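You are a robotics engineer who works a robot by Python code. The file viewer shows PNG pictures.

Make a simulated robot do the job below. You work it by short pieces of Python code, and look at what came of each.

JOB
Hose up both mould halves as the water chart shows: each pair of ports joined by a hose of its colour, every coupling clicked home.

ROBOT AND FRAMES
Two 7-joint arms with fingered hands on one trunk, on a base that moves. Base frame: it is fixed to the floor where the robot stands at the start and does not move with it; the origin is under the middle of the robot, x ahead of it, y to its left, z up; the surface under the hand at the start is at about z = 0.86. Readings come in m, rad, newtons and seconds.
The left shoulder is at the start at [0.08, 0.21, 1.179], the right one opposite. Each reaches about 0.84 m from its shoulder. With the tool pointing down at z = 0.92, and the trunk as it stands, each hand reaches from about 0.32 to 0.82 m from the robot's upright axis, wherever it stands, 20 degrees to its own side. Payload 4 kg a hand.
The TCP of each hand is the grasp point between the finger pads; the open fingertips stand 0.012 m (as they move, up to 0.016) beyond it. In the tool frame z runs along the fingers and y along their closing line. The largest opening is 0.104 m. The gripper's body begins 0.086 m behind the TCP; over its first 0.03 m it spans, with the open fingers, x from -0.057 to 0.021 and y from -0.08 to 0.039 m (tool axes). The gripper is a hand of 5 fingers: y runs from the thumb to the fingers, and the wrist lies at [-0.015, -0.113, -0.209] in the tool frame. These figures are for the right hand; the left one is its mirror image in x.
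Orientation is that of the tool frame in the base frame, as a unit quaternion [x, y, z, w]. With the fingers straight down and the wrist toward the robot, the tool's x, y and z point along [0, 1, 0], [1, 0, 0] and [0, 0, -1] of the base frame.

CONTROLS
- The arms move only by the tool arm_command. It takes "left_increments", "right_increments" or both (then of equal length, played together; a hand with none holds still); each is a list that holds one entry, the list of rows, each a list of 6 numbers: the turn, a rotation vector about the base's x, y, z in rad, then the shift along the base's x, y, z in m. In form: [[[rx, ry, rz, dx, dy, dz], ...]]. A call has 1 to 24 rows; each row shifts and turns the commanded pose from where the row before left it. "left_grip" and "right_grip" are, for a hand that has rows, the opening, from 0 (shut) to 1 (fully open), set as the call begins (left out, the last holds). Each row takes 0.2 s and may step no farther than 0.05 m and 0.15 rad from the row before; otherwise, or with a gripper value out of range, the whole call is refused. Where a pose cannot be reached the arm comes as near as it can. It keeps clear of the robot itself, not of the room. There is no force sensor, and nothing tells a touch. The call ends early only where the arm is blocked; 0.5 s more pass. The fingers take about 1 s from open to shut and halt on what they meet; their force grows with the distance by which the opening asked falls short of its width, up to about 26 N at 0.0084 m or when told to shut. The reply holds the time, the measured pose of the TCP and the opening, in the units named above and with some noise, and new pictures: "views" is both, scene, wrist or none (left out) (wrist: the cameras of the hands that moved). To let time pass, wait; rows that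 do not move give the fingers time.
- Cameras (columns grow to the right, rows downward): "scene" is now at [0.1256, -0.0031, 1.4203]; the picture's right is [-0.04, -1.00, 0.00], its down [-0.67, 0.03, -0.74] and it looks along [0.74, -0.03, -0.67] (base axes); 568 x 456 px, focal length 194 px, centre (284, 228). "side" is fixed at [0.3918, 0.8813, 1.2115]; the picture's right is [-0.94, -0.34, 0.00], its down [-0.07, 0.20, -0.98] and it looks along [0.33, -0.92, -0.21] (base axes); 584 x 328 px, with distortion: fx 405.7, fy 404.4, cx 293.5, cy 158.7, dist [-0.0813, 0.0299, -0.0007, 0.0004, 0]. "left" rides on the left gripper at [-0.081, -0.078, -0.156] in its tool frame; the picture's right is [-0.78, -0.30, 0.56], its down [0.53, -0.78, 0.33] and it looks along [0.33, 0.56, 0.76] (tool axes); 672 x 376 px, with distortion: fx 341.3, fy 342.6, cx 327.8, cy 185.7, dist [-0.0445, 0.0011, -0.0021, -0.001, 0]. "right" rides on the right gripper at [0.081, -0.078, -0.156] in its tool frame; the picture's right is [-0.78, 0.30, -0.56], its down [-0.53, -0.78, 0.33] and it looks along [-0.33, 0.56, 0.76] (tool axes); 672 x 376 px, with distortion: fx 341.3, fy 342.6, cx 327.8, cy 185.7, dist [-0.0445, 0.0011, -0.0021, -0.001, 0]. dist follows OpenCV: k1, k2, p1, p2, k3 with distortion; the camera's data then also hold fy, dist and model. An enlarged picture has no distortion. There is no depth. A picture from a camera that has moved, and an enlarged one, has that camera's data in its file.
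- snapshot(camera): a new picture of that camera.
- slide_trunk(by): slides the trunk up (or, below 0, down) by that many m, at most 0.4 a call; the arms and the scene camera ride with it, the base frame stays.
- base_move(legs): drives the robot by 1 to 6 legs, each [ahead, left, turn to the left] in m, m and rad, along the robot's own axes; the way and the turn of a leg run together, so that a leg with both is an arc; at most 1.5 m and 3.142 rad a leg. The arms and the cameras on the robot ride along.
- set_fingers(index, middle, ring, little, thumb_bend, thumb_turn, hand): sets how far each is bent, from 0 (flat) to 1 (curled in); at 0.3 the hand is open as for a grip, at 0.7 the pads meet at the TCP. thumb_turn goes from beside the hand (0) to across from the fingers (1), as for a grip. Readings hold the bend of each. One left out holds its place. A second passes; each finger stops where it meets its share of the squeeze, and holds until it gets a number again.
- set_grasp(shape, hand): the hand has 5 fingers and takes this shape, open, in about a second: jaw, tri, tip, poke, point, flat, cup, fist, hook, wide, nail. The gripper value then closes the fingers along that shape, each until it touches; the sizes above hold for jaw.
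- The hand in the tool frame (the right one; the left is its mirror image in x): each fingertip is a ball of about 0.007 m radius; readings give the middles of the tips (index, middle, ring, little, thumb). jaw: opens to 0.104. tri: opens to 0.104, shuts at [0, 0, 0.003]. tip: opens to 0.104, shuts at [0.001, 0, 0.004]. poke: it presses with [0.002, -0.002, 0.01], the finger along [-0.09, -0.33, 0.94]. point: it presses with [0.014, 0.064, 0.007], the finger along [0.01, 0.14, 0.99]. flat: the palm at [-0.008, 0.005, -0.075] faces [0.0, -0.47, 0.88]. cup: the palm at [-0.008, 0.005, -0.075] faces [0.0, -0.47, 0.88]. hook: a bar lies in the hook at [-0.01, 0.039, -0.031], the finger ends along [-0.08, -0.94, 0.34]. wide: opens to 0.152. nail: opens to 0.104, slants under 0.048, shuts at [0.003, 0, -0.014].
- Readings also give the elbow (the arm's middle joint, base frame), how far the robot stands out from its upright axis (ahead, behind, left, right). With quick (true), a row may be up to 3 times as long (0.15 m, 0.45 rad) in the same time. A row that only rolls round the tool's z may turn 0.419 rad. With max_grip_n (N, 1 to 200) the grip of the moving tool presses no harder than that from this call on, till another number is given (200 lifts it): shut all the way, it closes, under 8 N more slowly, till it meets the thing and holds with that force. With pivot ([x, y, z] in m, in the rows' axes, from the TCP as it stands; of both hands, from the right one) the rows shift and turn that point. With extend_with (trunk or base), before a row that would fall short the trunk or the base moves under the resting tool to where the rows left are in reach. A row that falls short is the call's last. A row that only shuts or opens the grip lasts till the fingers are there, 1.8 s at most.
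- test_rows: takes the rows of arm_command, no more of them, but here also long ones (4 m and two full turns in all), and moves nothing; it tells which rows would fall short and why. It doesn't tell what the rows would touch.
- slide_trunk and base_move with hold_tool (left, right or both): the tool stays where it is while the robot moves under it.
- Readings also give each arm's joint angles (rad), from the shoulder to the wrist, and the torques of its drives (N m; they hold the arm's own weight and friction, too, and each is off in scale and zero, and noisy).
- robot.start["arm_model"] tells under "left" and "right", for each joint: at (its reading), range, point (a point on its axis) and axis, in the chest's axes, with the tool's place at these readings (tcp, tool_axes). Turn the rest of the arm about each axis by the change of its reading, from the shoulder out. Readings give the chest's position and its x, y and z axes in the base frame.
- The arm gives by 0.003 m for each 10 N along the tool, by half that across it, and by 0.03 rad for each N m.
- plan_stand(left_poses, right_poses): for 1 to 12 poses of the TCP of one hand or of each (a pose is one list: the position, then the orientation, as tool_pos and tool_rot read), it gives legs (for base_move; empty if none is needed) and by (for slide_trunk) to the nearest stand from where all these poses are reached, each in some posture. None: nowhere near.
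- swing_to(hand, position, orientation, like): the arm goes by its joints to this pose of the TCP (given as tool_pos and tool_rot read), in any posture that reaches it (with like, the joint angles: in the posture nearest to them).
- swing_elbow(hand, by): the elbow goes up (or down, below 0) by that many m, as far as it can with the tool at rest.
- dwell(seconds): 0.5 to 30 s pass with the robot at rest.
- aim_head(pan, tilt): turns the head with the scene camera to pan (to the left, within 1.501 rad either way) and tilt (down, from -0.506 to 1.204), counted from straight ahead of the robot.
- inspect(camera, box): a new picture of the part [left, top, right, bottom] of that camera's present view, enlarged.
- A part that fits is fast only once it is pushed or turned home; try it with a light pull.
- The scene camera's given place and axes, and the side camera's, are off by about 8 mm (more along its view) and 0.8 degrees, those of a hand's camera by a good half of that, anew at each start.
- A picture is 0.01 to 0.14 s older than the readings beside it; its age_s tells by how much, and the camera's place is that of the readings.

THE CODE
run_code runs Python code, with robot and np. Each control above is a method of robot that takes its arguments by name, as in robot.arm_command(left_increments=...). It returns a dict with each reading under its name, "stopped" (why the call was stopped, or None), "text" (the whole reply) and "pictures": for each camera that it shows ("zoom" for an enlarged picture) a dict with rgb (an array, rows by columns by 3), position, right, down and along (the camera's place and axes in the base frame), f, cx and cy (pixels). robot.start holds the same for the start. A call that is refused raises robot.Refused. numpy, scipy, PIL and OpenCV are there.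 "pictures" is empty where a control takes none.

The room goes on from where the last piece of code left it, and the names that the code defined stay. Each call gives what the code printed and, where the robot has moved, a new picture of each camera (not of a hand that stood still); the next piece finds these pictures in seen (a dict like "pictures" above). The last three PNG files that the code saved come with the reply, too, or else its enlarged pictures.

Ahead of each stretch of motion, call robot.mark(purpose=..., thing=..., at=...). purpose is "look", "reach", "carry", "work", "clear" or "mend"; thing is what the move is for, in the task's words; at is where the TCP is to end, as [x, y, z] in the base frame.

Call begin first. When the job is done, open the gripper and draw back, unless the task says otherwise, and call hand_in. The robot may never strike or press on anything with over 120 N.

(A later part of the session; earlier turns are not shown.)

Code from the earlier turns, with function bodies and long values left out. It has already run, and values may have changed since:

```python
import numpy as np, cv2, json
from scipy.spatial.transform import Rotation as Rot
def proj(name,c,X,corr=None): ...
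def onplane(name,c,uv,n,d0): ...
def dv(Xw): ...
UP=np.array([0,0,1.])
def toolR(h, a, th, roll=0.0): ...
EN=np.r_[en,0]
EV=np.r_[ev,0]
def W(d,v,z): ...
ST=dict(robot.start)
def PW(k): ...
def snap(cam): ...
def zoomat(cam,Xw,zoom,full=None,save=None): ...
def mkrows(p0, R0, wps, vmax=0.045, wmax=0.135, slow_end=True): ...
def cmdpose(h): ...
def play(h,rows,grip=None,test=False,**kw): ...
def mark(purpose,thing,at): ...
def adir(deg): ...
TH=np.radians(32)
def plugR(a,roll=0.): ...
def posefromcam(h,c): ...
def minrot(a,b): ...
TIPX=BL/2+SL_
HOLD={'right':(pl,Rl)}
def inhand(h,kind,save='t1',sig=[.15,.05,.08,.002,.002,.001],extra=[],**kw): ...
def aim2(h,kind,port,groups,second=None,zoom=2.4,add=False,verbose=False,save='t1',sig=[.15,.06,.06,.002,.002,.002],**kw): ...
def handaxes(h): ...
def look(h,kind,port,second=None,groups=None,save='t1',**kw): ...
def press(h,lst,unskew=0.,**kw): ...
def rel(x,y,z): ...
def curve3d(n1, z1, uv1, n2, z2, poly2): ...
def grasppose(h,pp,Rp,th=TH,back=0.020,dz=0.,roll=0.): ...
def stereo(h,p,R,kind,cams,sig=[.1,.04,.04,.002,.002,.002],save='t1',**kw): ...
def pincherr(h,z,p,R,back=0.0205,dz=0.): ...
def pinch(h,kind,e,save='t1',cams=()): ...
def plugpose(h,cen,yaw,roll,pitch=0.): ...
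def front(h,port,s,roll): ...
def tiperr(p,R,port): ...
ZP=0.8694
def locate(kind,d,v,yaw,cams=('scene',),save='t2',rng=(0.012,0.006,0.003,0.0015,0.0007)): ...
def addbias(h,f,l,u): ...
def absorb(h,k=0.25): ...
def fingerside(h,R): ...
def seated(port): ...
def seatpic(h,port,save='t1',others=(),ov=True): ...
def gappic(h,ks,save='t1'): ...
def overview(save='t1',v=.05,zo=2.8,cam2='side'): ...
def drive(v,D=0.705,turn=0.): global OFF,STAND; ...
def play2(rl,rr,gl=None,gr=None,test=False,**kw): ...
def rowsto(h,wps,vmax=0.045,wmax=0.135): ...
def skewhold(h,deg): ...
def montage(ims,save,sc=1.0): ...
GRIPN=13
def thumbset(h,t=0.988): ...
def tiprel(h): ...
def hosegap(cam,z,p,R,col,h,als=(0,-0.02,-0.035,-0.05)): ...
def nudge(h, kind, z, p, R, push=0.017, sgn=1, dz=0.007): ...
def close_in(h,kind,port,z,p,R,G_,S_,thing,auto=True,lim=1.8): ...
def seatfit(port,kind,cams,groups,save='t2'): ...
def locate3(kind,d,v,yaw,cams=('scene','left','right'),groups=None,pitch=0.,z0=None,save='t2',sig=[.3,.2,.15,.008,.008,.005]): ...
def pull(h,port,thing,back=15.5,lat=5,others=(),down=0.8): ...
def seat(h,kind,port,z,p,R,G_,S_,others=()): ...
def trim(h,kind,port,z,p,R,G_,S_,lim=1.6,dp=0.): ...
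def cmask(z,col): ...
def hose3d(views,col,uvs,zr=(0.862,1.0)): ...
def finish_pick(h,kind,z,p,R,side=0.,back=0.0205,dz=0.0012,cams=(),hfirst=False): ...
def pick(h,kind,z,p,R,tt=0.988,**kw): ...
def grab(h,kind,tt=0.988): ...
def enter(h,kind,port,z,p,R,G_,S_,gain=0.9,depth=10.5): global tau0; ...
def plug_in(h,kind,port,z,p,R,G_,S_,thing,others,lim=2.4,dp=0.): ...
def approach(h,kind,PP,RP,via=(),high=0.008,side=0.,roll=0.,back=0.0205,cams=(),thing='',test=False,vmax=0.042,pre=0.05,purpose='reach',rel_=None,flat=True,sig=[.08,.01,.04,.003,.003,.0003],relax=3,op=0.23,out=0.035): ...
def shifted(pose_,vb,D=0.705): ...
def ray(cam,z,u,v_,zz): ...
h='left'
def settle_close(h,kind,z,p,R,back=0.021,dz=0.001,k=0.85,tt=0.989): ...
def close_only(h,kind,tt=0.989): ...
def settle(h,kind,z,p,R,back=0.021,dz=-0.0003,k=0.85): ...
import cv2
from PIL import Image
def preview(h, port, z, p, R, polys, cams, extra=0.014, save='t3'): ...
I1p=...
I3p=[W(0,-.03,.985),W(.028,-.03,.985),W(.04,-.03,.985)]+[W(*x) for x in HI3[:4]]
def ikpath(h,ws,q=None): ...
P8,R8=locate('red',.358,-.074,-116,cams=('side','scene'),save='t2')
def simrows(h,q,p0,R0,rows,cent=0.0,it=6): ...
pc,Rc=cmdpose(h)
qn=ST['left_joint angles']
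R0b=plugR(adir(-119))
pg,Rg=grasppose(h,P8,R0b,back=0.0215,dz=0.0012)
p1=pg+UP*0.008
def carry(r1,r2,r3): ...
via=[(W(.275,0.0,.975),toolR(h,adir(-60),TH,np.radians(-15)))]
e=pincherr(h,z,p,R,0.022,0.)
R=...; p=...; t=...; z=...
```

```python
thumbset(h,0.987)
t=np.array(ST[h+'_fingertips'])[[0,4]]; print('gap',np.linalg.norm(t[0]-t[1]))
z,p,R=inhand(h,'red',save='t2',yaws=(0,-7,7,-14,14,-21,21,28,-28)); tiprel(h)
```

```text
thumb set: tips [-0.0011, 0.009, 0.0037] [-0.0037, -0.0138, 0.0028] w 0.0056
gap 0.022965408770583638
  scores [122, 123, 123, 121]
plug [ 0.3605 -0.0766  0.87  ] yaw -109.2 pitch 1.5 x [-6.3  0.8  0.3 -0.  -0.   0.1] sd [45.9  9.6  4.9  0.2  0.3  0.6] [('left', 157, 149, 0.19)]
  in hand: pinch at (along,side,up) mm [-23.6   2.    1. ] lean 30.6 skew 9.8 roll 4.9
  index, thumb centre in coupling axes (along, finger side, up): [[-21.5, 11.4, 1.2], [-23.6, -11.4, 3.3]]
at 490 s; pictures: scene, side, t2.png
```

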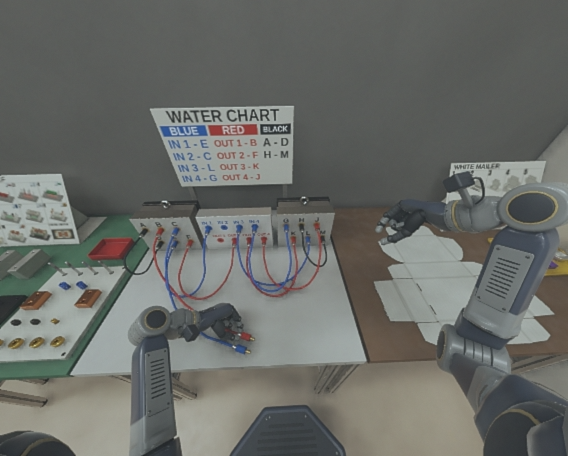

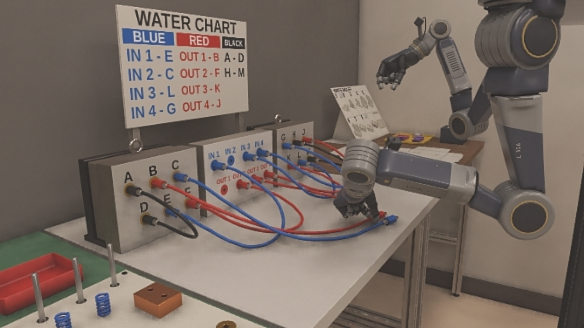

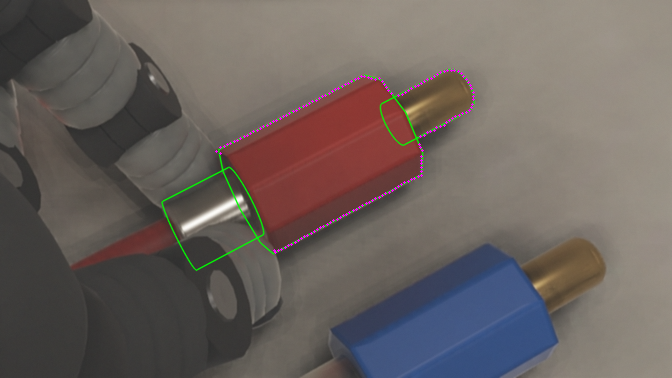

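```python
w=[plugpose(h,W(.352,-.07,.903),-104,1,3),plugpose(h,W(.318,-.052,.948),-80,4,3)]
w2=[plugpose(h,W(.255,-.012,.972),-45,4,2),plugpose(h,W(.195,.022,.975),-16,-3,1),
       plugpose(h,W(.14,.042,.952),-3,-14),plugpose(h,W(.088,.056,.922),0,-20),front(h,'O1',0.024,-21)]
pc,Rc=cmdpose(h)
r2=mkrows(pc,Rc,w+w2+[(w2[-1][0]+EN*0.047,w2[-1][1])],0.03,0.14); o=simrows(h,ST['left_joint angles'],pc,Rc,r2,it=3); print(o[-1].round(2),o[:,-1].min().round(2))
rows=rowsto(h,w,0.024,0.11); print(len(rows))
if o[:,-1].min()>0.12:
    mark('carry','red hose coupling to OUT 1',w2[-1][0])
    play(h,rows); absorb(h)
    print(ST[h+'_fingertips'][0],ST[h+'_fingertips'][4])
    z,p,R=inhand(h,'red',save='t1',yaws=(0,-7,7,-14,14),sig=[.15,.12,.08,.002,.002,.002]); tiprel(h)
```

```text
[ 0.1   0.75 -0.71  0.95 -0.63 -1.44  2.01  0.    0.57] 0.32
7
left 7 rows; t 491.9 dvz [ 0.3186 -0.0264  0.9498] err mm [ 0.7 -0.5 -0.4] rot mrad [ 1.  2. -2.] w 0.0055 q [0.75, -0.065, -0.351, 2.114, 0.668, -1.6, -0.009]
[-0.0011, 0.009, 0.0037] [-0.0037, -0.0138, 0.0028]
  scores [138, 147, 133, 147]
plug [ 0.3181 -0.0505  0.9505] yaw -80.6 pitch 7.5 x [ 5.4 -0.4 -0.2  0.   0.  -0.1] sd [28.1  9.3  5.4  0.2  0.4  0.6] [('left', 162, 158, 0.12)]
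  in hand: pinch at (along,side,up) mm [-22.8   3.4  -1.2] lean 26.1 skew 9.1 roll 7.7
  index, thumb centre in coupling axes (along, finger side, up): [[-20.8, 12.5, -1.4], [-22.5, -10.3, 0.6]]
at 492 s; pictures: scene, left, side, t1.png
```

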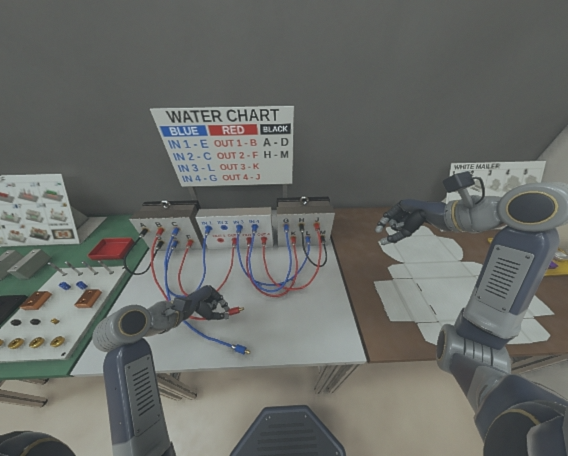

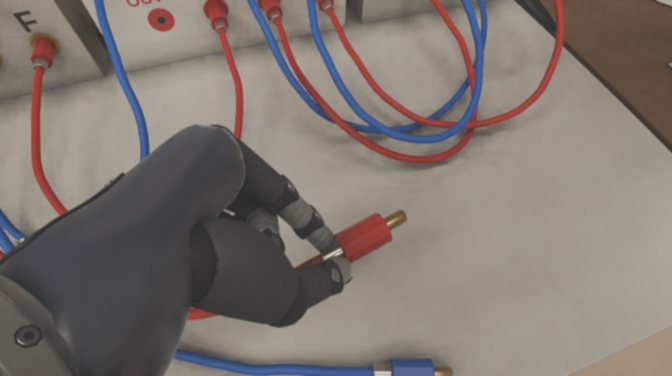

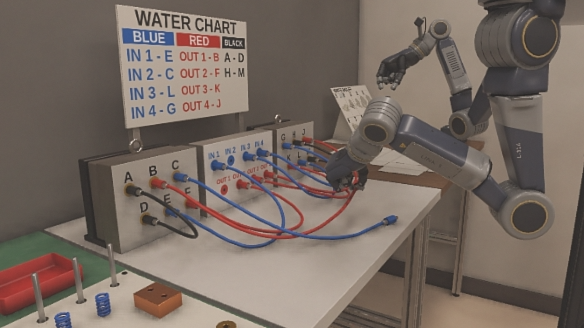

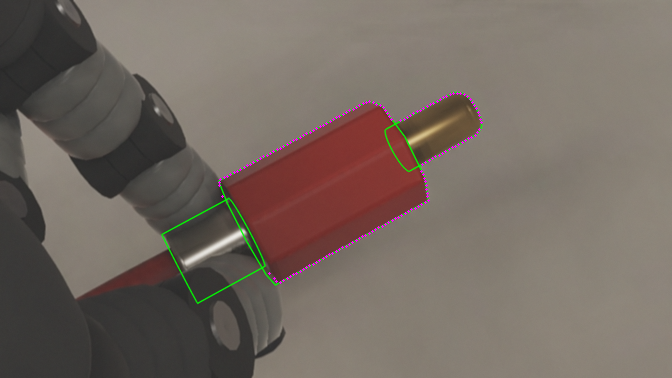

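```python
w2=[plugpose(h,W(.255,-.012,.972),-45,4,2),plugpose(h,W(.195,.022,.975),-16,-3,1),
       plugpose(h,W(.14,.042,.952),-3,-14),plugpose(h,W(.088,.056,.922),0,-20),front(h,'O1',0.024,-21)]
pf,Rf=front(h,'O1',-0.014,-21); camp=pf+Rf@np.array([-0.081,-0.078,-0.156]); print('camera when home',dv(camp))
for X in (I1p,I3p):
    L=(np.array(X)-pf)@Rf; L[:,0]*=-1; print((L*1000).round(0).astype(int).tolist())
rows=rowsto(h,w2,0.027,0.12); print(len(rows))
t=robot.test_rows(left_increments=[np.array(rows).tolist()+[[0,0,0,*(EN*0.047)]]]); print(t['text'][:30])
if 'every row' in t['text'] and dv(camp)[0]>0.035:
    play(h,rows); absorb(h)
    G_=[['O1'],['I2']]; S_=[('side',[['I2','O1']],5),('right',[['I2']],3.5)]
    z,p,R=aim2(h,'red','O1',G_,S_,yaws=(0,-6,6,-12,12),sig=[.15,.12,.08,.002,.002,.002]); tiprel(h)
    overview('ov',v=0.0)
```

```text
camera when home [ 0.0471 -0.0711  1.0553]
[[51, 54, -34], [26, 50, -47], [16, 48, -52], [-8, 41, -59], [-36, 31, -62], [-68, 18, -58], [-103, 4, -47]]
[[86, -57, -64], [61, -61, -77], [50, -63, -82], [27, -69, -89], [-2, -80, -92], [-32, -97, -90], [-64, -121, -81]]
17
every row is in reach
left fin
left 17 rows; t 495.7 dvz [0.0764 0.0617 0.9192] err mm [ 0.4 -1.6  1.2] rot mrad [ 2.  3. -1.] w 0.0054 q [0.138, 0.653, -0.723, 1.136, -0.651, -1.585, 1.915]
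  tie left ['O1', 'I2'] shift [0.8 1.4 0.3] rot [-0.6 -0.7 -0.3] res 0.3
  tie side ['I2', 'O1'] shift [-0.   0.1  0.1] rot [-0.1  0.1  0. ] res 0.2
  no ports seen by right
  scores [108, 106, 105, 107]
plug [0.0513 0.0599 0.9149] yaw -1.0 pitch 2.4 x [12.2  0.5 -0.1  0.   0.  -0. ] sd [33.6  5.6  3.   0.   0.   0.1] [('left', 170, 157, 0.43), ('side', 87, 79, 0.41)]
  in hand: pinch at (along,side,up) mm [-23.4   2.4   1.3] lean 23.3 skew 9.1 roll -0.3
  TIP - PORT (fwd,left,up) mm [-23.3   -0.6    0.86]
  index, thumb centre in coupling axes (along, finger side, up): [[-21.6, 9.7, 1.8], [-23.0, -11.2, 3.4]]
at 496 s; pictures: scene, left, side, t1.png, ov.png
```

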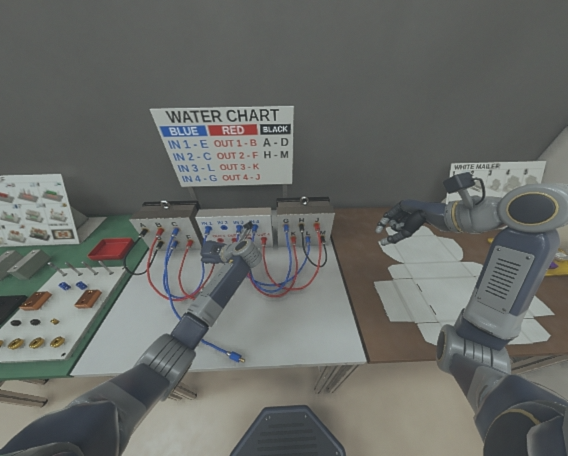

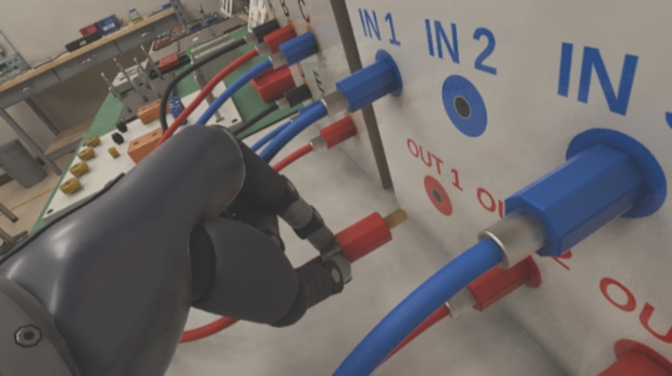

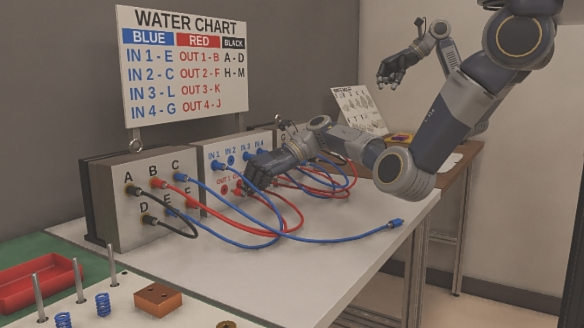

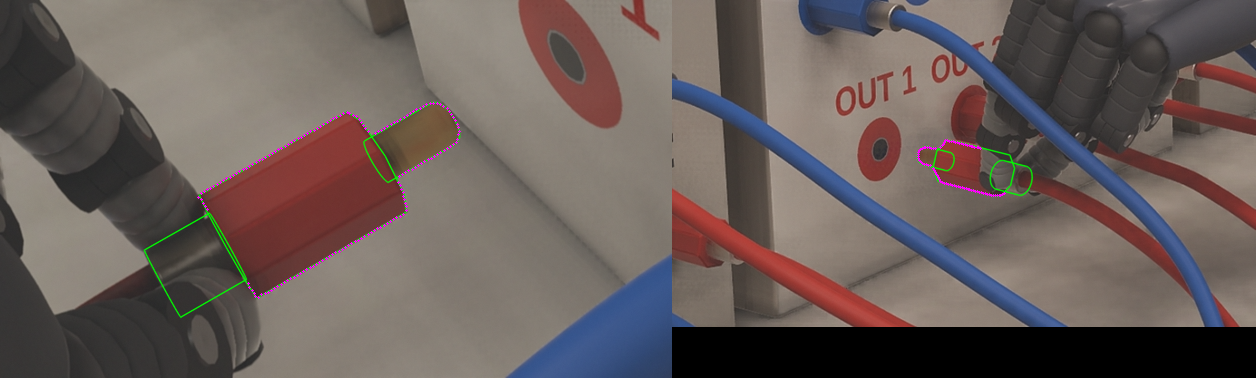

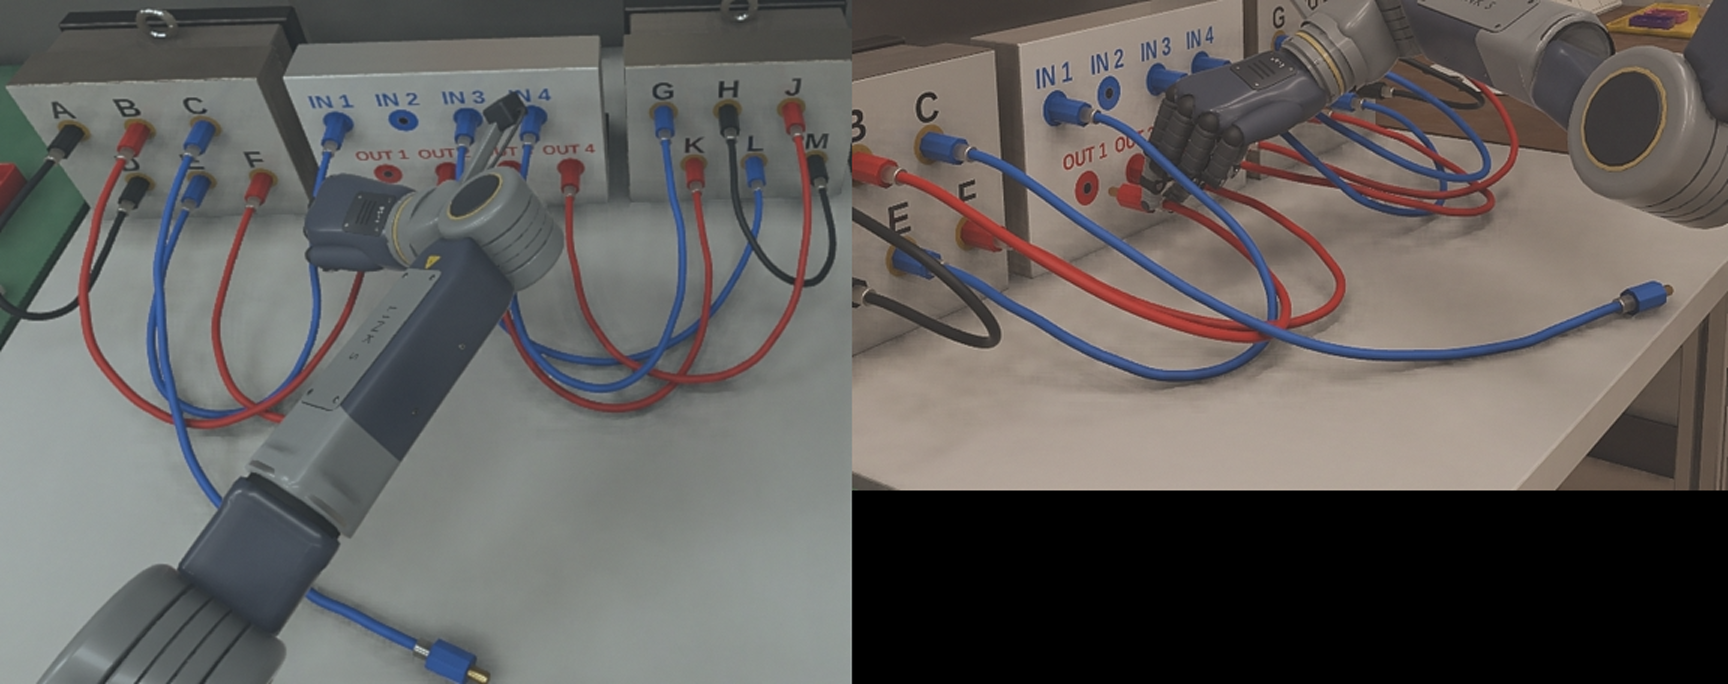

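```python
def preview2(h,port,z,p,R,droll,polys,cams,extra=0.014,save='t3'):
    tip=p+R[:,0]*TIPX; sg=1 if h=='right' else -1
    dR=Rot.from_rotvec(EN*np.radians(droll)*sg).as_matrix()@minrot(R[:,0],EN); tgt=PW(port)+EN*extra; ims=[]
    for cam,zo in cams:
        zz=zoomat(cam,p-R[:,0]*0.03+UP*0.05,zo) if zo else snap(cam); im=zz['rgb'].copy()
        for X in polys:
            Y=(np.array(X)-tgt)@dR+tip; uv=proj(cam,zz,Y)
            for a,b in zip(uv[:-1],uv[1:]): cv2.line(im,tuple(int(x) for x in a),tuple(int(x) for x in b),(0,255,0),1)
            for a in uv: cv2.circle(im,tuple(int(x) for x in a),3,(255,255,0),1)
        ims.append(im)
    montage(ims,save)
    pt,Rt=posefromcam(h,z)
    for X in polys:
        L=((np.array(X)-tgt)@dR+tip-pt)@Rt
        if h=='left': L[:,0]*=-1
        print((L*1000).round(0).astype(int).tolist())
    print('camera when home',dv(tgt+dR@(z['position']-tip)))
edge=[W(0,.12,1.04),W(0,0,1.04),W(0,-.08,1.04),W(0,-.15,1.04)]
preview2(h,'O1',z,p,R,0,[I1p,I3p,edge],[('left',0),('scene',4.5),('side',4),('right',2.5)],save='t3')
preview2(h,'O1',z,p,R,-6,[I1p,I3p,edge],[('left',0),('scene',4.5),('side',4),('right',2.5)],save='t4')
```

```text
[[49, 55, -34], [23, 50, -45], [12, 48, -50], [-12, 42, -56], [-40, 32, -57], [-72, 19, -52], [-106, 5, -39]]
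[[81, -57, -65], [56, -61, -76], [45, -63, -81], [22, -69, -87], [-7, -79, -88], [-38, -96, -85], [-69, -121, -74]]
[[58, 101, -75], [91, -10, -106], [113, -84, -127], [132, -149, -145]]
camera when home [ 0.0389 -0.0727  1.058 ]
[[46, 60, -29], [20, 56, -40], [9, 54, -45], [-15, 47, -51], [-43, 36, -53], [-74, 21, -49], [-107, 5, -37]]
[[82, -46, -71], [57, -51, -82], [46, -53, -87], [22, -59, -93], [-6, -71, -95], [-35, -89, -93], [-65, -115, -84]]
[[52, 111, -66], [89, 4, -108], [113, -67, -135], [135, -129, -160]]
camera when home [ 0.0389 -0.0869  1.0433]
at 496 s; pictures: none, as the robot has not moved
```

```python
im3=np.array(Image.open('t3.png')); im4=np.array(Image.open('t4.png'))
Image.fromarray(np.vstack([im3,im4])[:,:1824]).save('pv.png')
```

```text
at 496 s; pictures: pv.png
```

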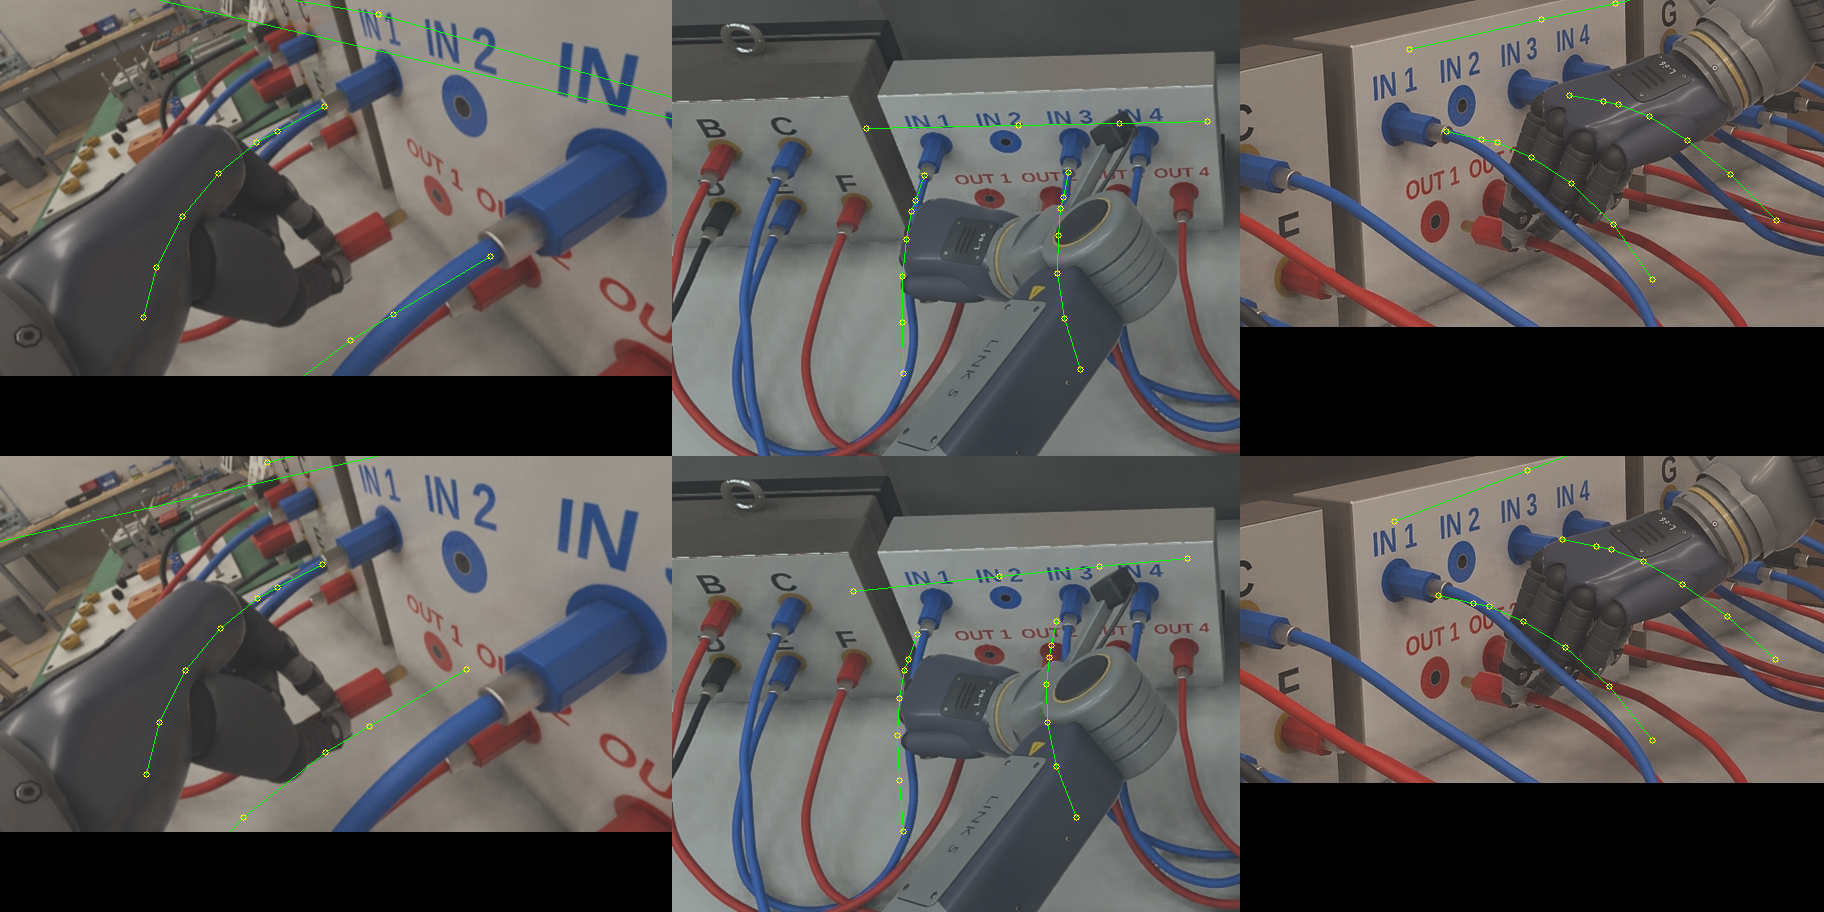

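```python
S_=[('side',[['I2','O1']],5)]
z,p,R=plug_in(h,'red','O1',z,p,R,G_,S_,'red hose coupling',('side',))
```

```text
left 3 rows; t 496.6 dvz [0.0571 0.0617 0.9204] err mm [-0.  -0.9  0.8] rot mrad [ 2. -4. -0.] w 0.0054 q [0.084, 0.744, -0.689, 1.0, -0.607, -1.578, 1.916]
  tie left ['O1', 'I2'] shift [1.  0.2 0.9] rot [-0.5 -0.3 -0.2] res 0.2
  tie side ['I2', 'O1'] shift [-0.   0.2  0.1] rot [-0. -0. -0.] res 0.2
  scores [120, 120, 121, 120]
plug [0.0313 0.0613 0.9153] yaw 0.0 pitch 0.9 x [ 9.6  2.5  1.1  0.   0.  -0.1] sd [29.4  5.9  3.1  0.   0.   0.1] [('left', 170, 164, 0.33), ('side', 77, 66, 0.28)]
  in hand: pinch at (along,side,up) mm [-23.4   2.4   1.2] lean 22.8 skew 9.3 roll 0.1
  TIP - PORT (fwd,left,up) mm [-3.24  1.24  0.57]
  index, thumb centre in coupling axes (along, finger side, up): [[-21.5, 9.7, 1.7], [-22.9, -11.1, 3.2]]
left 4 rows; t 497.7 dvz [0.0466 0.0628 0.9203] err mm [-3.4  2.   0.3] rot mrad [ 4. -1.  4.] w 0.0053 q [0.07, 0.799, -0.71, 0.923, -0.559, -1.573, 1.925]
  F fwd,thumbward,handward 6.0 0.4 -0.0 idx [-0.0013, 0.007, 0.0035] thumb [-0.0035, -0.0126, 0.0029]
  tie left ['O1', 'I2'] shift [-0.   0.6  0.1] rot [ 0.  -0.3 -0.1] res 0.1
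  tie side ['I2', 'O1'] shift [-0.1  0.2  0.1] rot [-0.1  0.1  0. ] res 0.3
  scores [97, 96, 89, 97]
plug [0.0233 0.0607 0.9147] yaw -0.7 pitch 0.1 x [ 1.5 -0.1 -0.8 -0.  -0.   0. ] sd [28.5  7.   3.7  0.1  0.   0.1] [('left', 151, 128, 0.4), ('side', 63, 56, 0.24)]
  in hand: pinch at (along,side,up) mm [-22.2   2.4   1.2] lean 22.1 skew 8.5 roll 0.1
  TIP - PORT (fwd,left,up) mm [ 4.79  0.34 -0.39]
  rear is off (thumbward,handward) deg -0.7 -0.3
  index, thumb centre in coupling axes (along, finger side, up): [[-20.4, 9.8, 1.7], [-21.5, -9.9, 3.1]]
left 3 rows; t 498.6 dvz [0.0426 0.0602 0.9209] err mm [-3.8  0.8  1.2] rot mrad [7. 1. 5.] w 0.0053 q [0.056, 0.817, -0.705, 0.89, -0.552, -1.564, 1.932]
  F fwd,thumbward,handward 9.8 0.9 -0.8 idx [-0.0006, 0.008, 0.0046] thumb [-0.0035, -0.0126, 0.0029]
  tie left ['O1', 'I2'] shift [0.7 0.7 0.6] rot [0.7 0.5 0.3] res 0.2
  tie side ['I2', 'O1'] shift [-0.   0.2  0.1] rot [-0. -0. -0.] res 0.2
  scores [80, 80, 73, 79]
plug [0.0195 0.06   0.9145] yaw 0.9 pitch 0.6 x [-0.4  2.1  0.5 -0.   0.   0. ] sd [30.2  8.7  4.5  0.1  0.   0.1] [('left', 137, 117, 0.49), ('side', 66, 50, 0.3)]
  in hand: pinch at (along,side,up) mm [-21.9   2.2   1.8] lean 22.0 skew 10.2 roll -0.0
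  TIP - PORT (fwd,left,up) mm [ 8.57  0.37 -0.4 ]
  rear is off (thumbward,handward) deg 1.1 -0.3
  index, thumb centre in coupling axes (along, finger side, up): [[-19.9, 10.5, 1.0], [-21.6, -10.1, 3.7]]
  press [11.6  4.1  0.1]
left 5 rows; t 499.9 dvz [0.0368 0.0601 0.9185] err mm [-9.7  4.6  0.1] rot mrad [ 8.  5. 16.] w 0.0053 q [0.024, 0.855, -0.693, 0.808, -0.539, -1.543, 1.951]
  F fwd,thumbward,handward 21.5 3.6 -1.8 idx [-0.0006, 0.008, 0.0046] thumb [-0.0021, -0.0117, 0.0025]
at 500 s; pictures: scene, left, side, t1.png, t2.png
```

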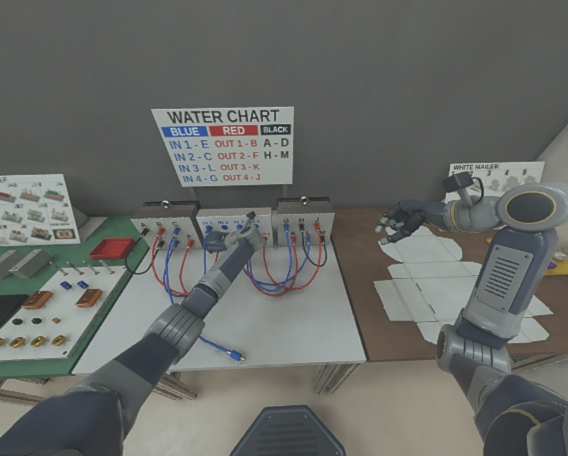

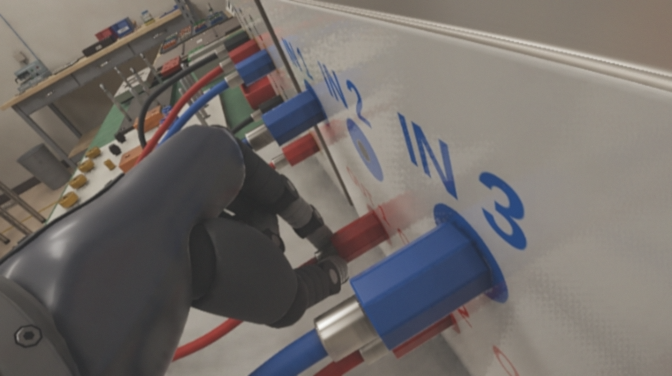

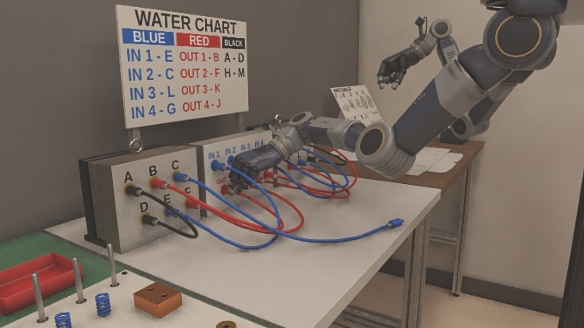

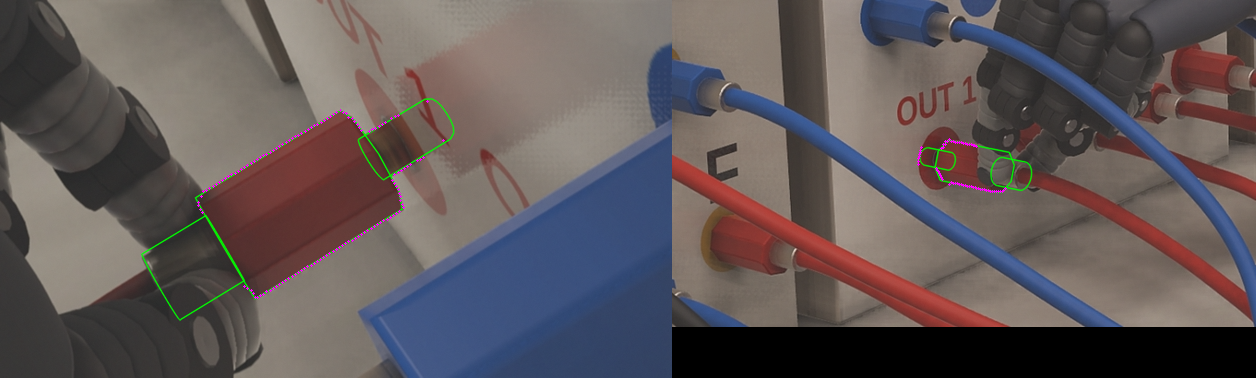

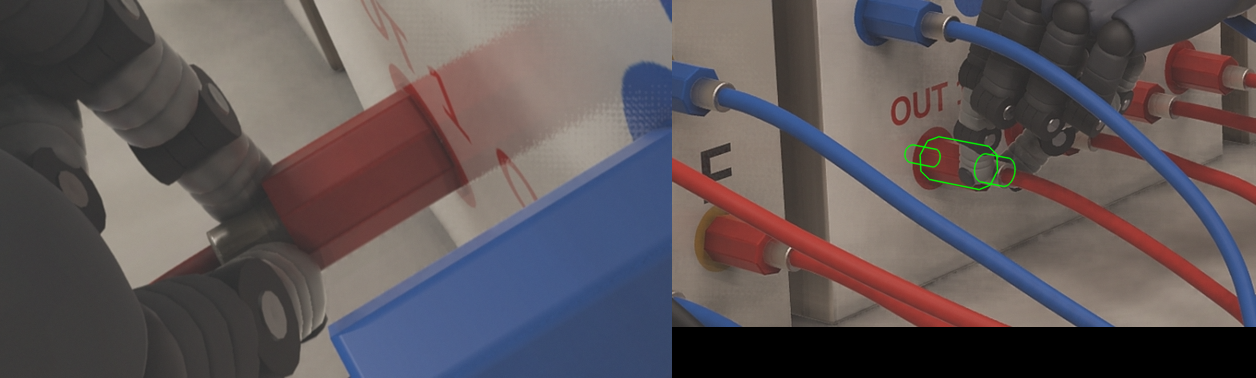

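```python
pull(h,'O1','red hose coupling in OUT 1',back=16,lat=5.0,others=('side',),down=1.0)
seatfit('O1','red',['left','side'],[['I2']],save='t3')
zc=snap('scene'); X1=onplane('scene',zc,(235,355.5),UP,ZP); print(dv(X1))
P9,R9=locate('blue',*(dv(X1)[:2]+[.003,-.002]),-118,cams=('scene','side'),save='t2')
```

```text
left 3 rows; t 501.0 dvz [0.0387 0.061  0.9182] err mm [ 4.5  0.4 -1. ] rot mrad [-1. -5. -4.] w 0.0059 q [0.063, 0.806, -0.7, 0.908, -0.557, -1.552, 1.929]
  F fwd,thumbward,handward -5.2 0.3 -0.9 idx [-0.0004, 0.0092, 0.004] thumb [-0.0039, -0.0116, 0.0012]
  tie left ['I2'] shift [ 1.2 -0.1  0.2] rot [0. 0. 0.] res 0.0
  tie side ['I2'] shift [ 0.  -0.   0.1] rot [0. 0. 0.] res 0.0
  scores [36, 68, 69, 68, 67]
plug [0.0125 0.0603 0.9143] yaw -0.3 pitch 2.0 x [ 6.6 -0.3 -0.3  0.   0.  -0. ] sd [37.5 10.2  5.   0.1  0.   0.1] [('left', 110, 90, 0.4), ('side', 45, 38, 0.25)]
   O1 gap to the face mm -1.37
[ 0.4042 -0.0526  0.8694]
plug [ 0.408  -0.054   0.8692] yaw -113.5 pitch 0.1 x [69.1  0.6 79.  -0.1 -0.9 -0.2] sd [19.8  4.1  4.3  0.1  0.1  0.1] [('scene', 111, 106, 0.31), ('side', 103, 76, 0.32)]
at 501 s; pictures: scene, right, left, side, t1.png, t3.png, t2.png
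```

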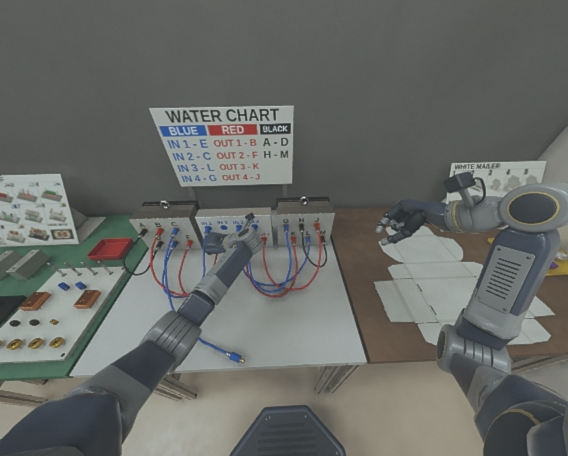

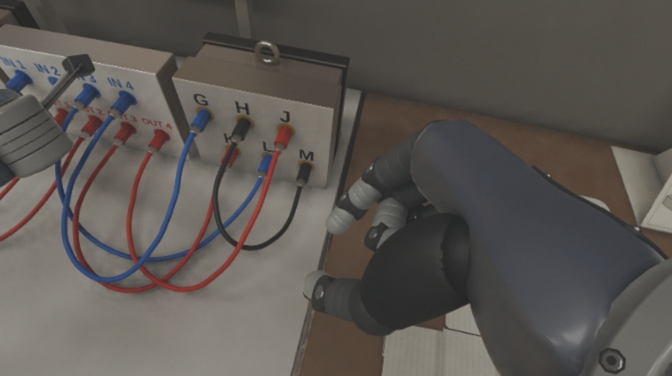

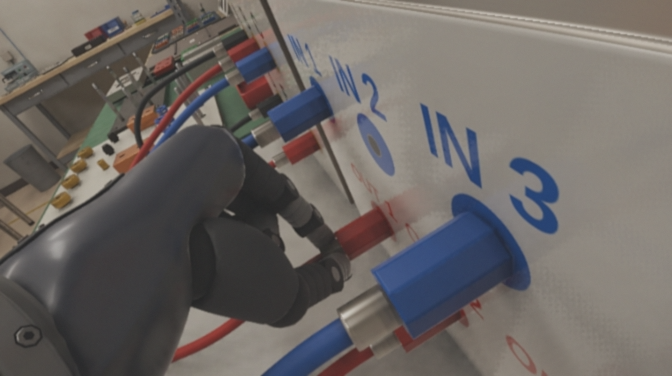

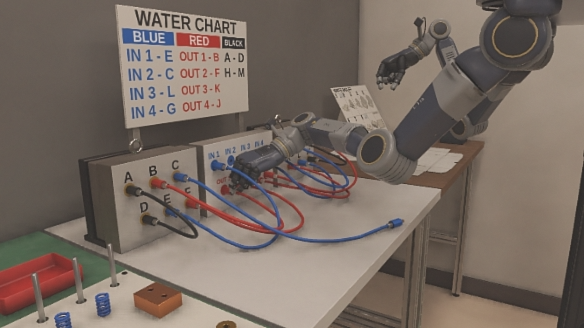

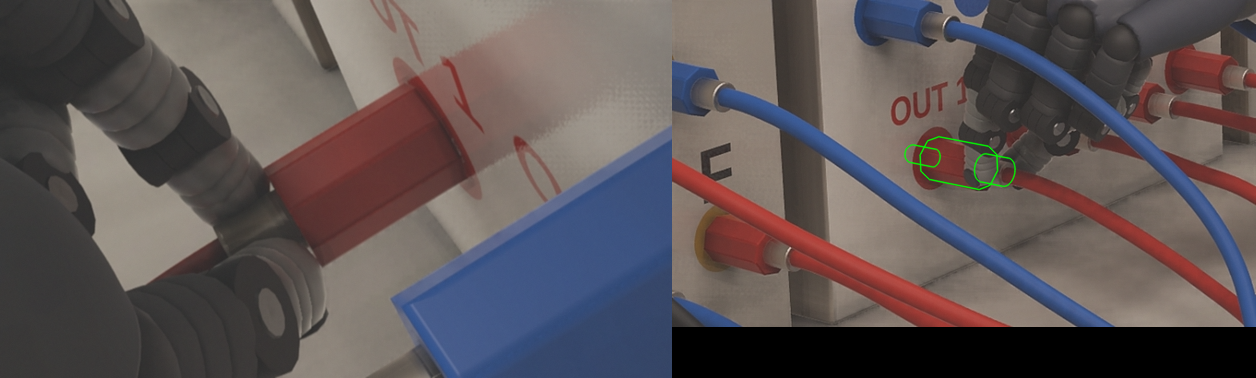

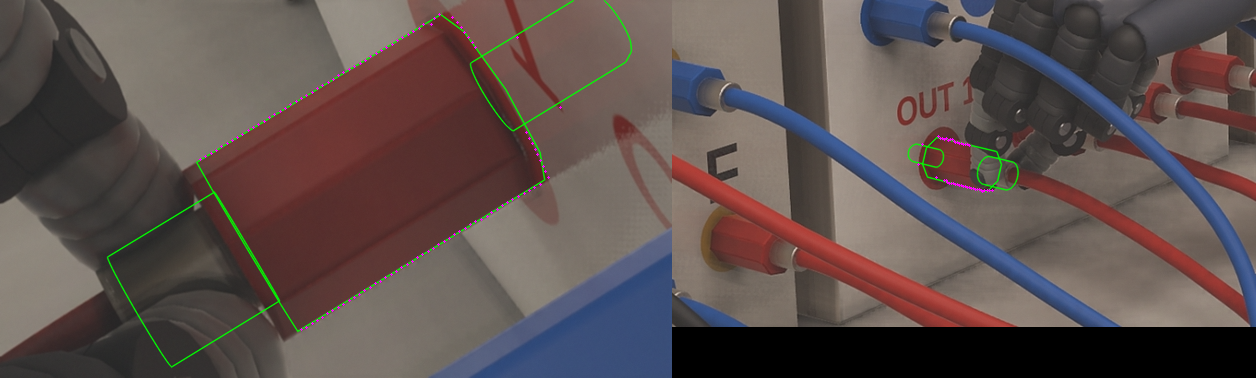

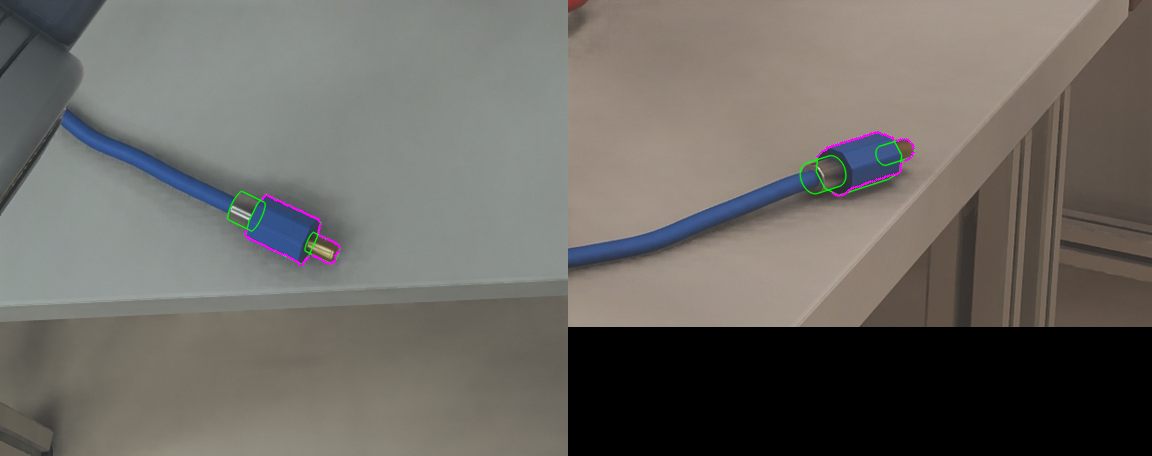

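```python
pc,Rc=cmdpose(h); et,eu=handaxes(h); qn=ST['left_joint angles']
R9b=plugR(adir(-116)); pg,Rg=grasppose(h,P9,R9b,back=0.022,dz=0.0012); p1=pg+UP*0.008
def carry9(r1,r2,r3):
    return [plugpose(h,W(.398,-.05,.905),-102,r1*0.3,3),plugpose(h,W(.35,-.04,.965),-78,r1,4),plugpose(h,W(.27,-.012,1.005),-44,r2,5),plugpose(h,W(.185,.015,1.015),-17,r3,5),
       plugpose(h,W(.095,.029,.994),-3,15,1),front(h,'I2',0.022,15)]
for ra,rb in ((-12,-5),(-12,0),(-5,5)):
    via=[(pc-EN*0.07+UP*0.047-EV*0.012,Rc),(W(.215,.035,1.0),toolR(h,adir(-25),TH,np.radians(ra))),(W(.325,0.005,.985),toolR(h,adir(-72),TH,np.radians(rb)))]
    rr=mkrows(pc,Rc,[(pc+eu*0.025-EN*0.012,Rc)]+via+[(p1+(UP*0.6-Rg[:,2]*0.4)*0.05,Rg),(p1,Rg)],0.042,0.145)
    o=simrows(h,qn,pc,Rc,rr,it=3); print('return',ra,rb,len(rr),o[-1].round(2),o[:,-1].min().round(2))
    for r in ((3,6,10),(6,12,14)):
        ws=carry9(*r); r2=mkrows(p1,Rg,ws+[(ws[-1][0]+EN*0.047,ws[-1][1])],0.03,0.14)
        o2=simrows(h,o[-1,:7],p1,Rg,r2,it=3); print('    carry',r,o2[-1].round(2),o2[:,-1].min().round(2),o2[:,-1].argmin(),len(o2))
    t=robot.test_rows(left_increments=[np.array(rr).tolist()[:24]]); print(t['text'][:100])
```

```text
return -12 -5 19 [ 0.69 -0.21 -0.14  1.97  0.81 -1.75 -0.67  0.    0.26] 0.14
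    carry (3, 6, 10) [ 0.12  0.91 -0.35  1.09 -0.1  -1.6   1.71  0.    0.41] 0.19 12 19
    carry (6, 12, 14) [ 0.12  0.91 -0.35  1.09 -0.1  -1.6   1.71  0.    0.41] 0.18 12 19
every row is in reach
left fingertips at the last pose, as now bent (base frame): [[0.485, 0.01, 0.8
return -12 0 19 [ 0.8  -0.22 -0.23  1.97  0.8  -1.77 -0.68  0.    0.24] 0.13
    carry (3, 6, 10) [ 0.16  0.93 -0.43  1.09 -0.05 -1.6   1.75  0.    0.41] 0.18 12 19
    carry (6, 12, 14) [ 0.16  0.93 -0.43  1.09 -0.05 -1.6   1.74  0.    0.41] 0.18 12 19
every row is in reach
left fingertips at the last pose, as now bent (base frame): [[0.485, 0.01, 0.8
return -5 5 19 [ 0.88 -0.22 -0.29  1.97  0.78 -1.78 -0.7   0.    0.23] 0.12
    carry (3, 6, 10) [ 0.19  0.94 -0.48  1.09 -0.01 -1.6   1.77  0.    0.41] 0.18 12 19
    carry (6, 12, 14) [ 0.18  0.94 -0.48  1.09 -0.01 -1.6   1.77  0.    0.41] 0.18 12 19
every row is in reach
left fingertips at the last pose, as now bent (base frame): [[0.485, 0.01, 0.8
at 501 s; pictures: scene, side
```

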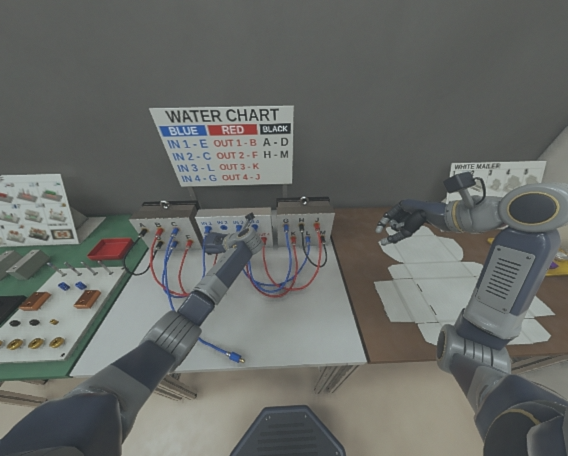

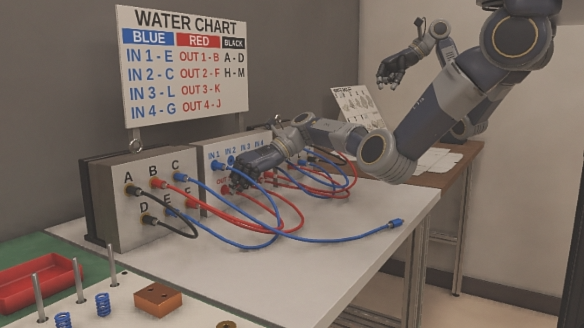

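```python
via=[(pc-EN*0.07+UP*0.047-EV*0.012,Rc),(W(.215,.035,1.0),toolR(h,adir(-25),TH,np.radians(-12))),(W(.325,0.005,.985),toolR(h,adir(-72),TH,np.radians(-5)))]
z,p,R=approach(h,'blue',P9,R9b,via=via,thing='loose coupling of the blue hose from C',rel_='red hose coupling in OUT 1',cams=(),op=0.2,out=0.025,back=0.022,side=-0.001,sig=[.08,.01,.08,.003,.003,.0003])
overview('ov',v=0.0)
seatfit('O1','red',['scene','side'],[['I2']],save='t3')
```

```text
(array([ 0.7 , -0.21, -0.14,  1.98,  0.81, -1.75, -0.67]), np.float64(0.0), np.float64(0.25))
left 2 rows; t 501.9 dvz [0.0411 0.0617 0.9186] err mm [-0.9  1.2 -0.6] rot mrad [-1. -1. -1.] w 0.019 q [0.059, 0.81, -0.698, 0.901, -0.555, -1.555, 1.927]
left 19 rows; t 506.2 dvz [ 0.3979 -0.0303  0.8816] err mm [-0.1  1.6  0.3] rot mrad [ 1. -1. -1.] w 0.018 q [0.654, -0.216, -0.096, 1.981, 0.822, -1.749, -0.667]
  scores [126, 126]
plug [ 0.4086 -0.0533  0.869 ] yaw -112.9 pitch -0.1 x [10.2  0.4  0.   0.   0.  -0.1] sd [31.7  7.   3.   0.1  0.1  0.3] [('left', 161, 148, 0.16)]
  in hand: pinch at (along,side,up) mm [-22.3   1.4   9.3] lean 32.0 skew 3.2 roll -3.4
pinch err [-1.5 -1.3 -8.2] [0.0003, 0.0174, 0.0037] [0.001, -0.0196, 0.0032]
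  tie scene ['I2'] shift [-0.   0.1 -0. ] rot [0. 0. 0.] res 0.0
  tie side ['I2'] shift [ 0.  -0.   0.1] rot [0. 0. 0.] res 0.0
  scores [31, 31, 27, 27, 31]
plug [0.0146 0.0607 0.914 ] yaw 1.1 pitch 1.0 x [ 0.3  2.6  6.9  0.   0.  -0.1] sd [27.9  9.4 15.5  0.3  0.2  0.1] [('scene', 44, 35, 0.22), ('side', 57, 53, 0.33)]
   O1 gap to the face mm 0.71
at 506 s; pictures: scene, left, side, t1.png, ov.png, t3.png
```

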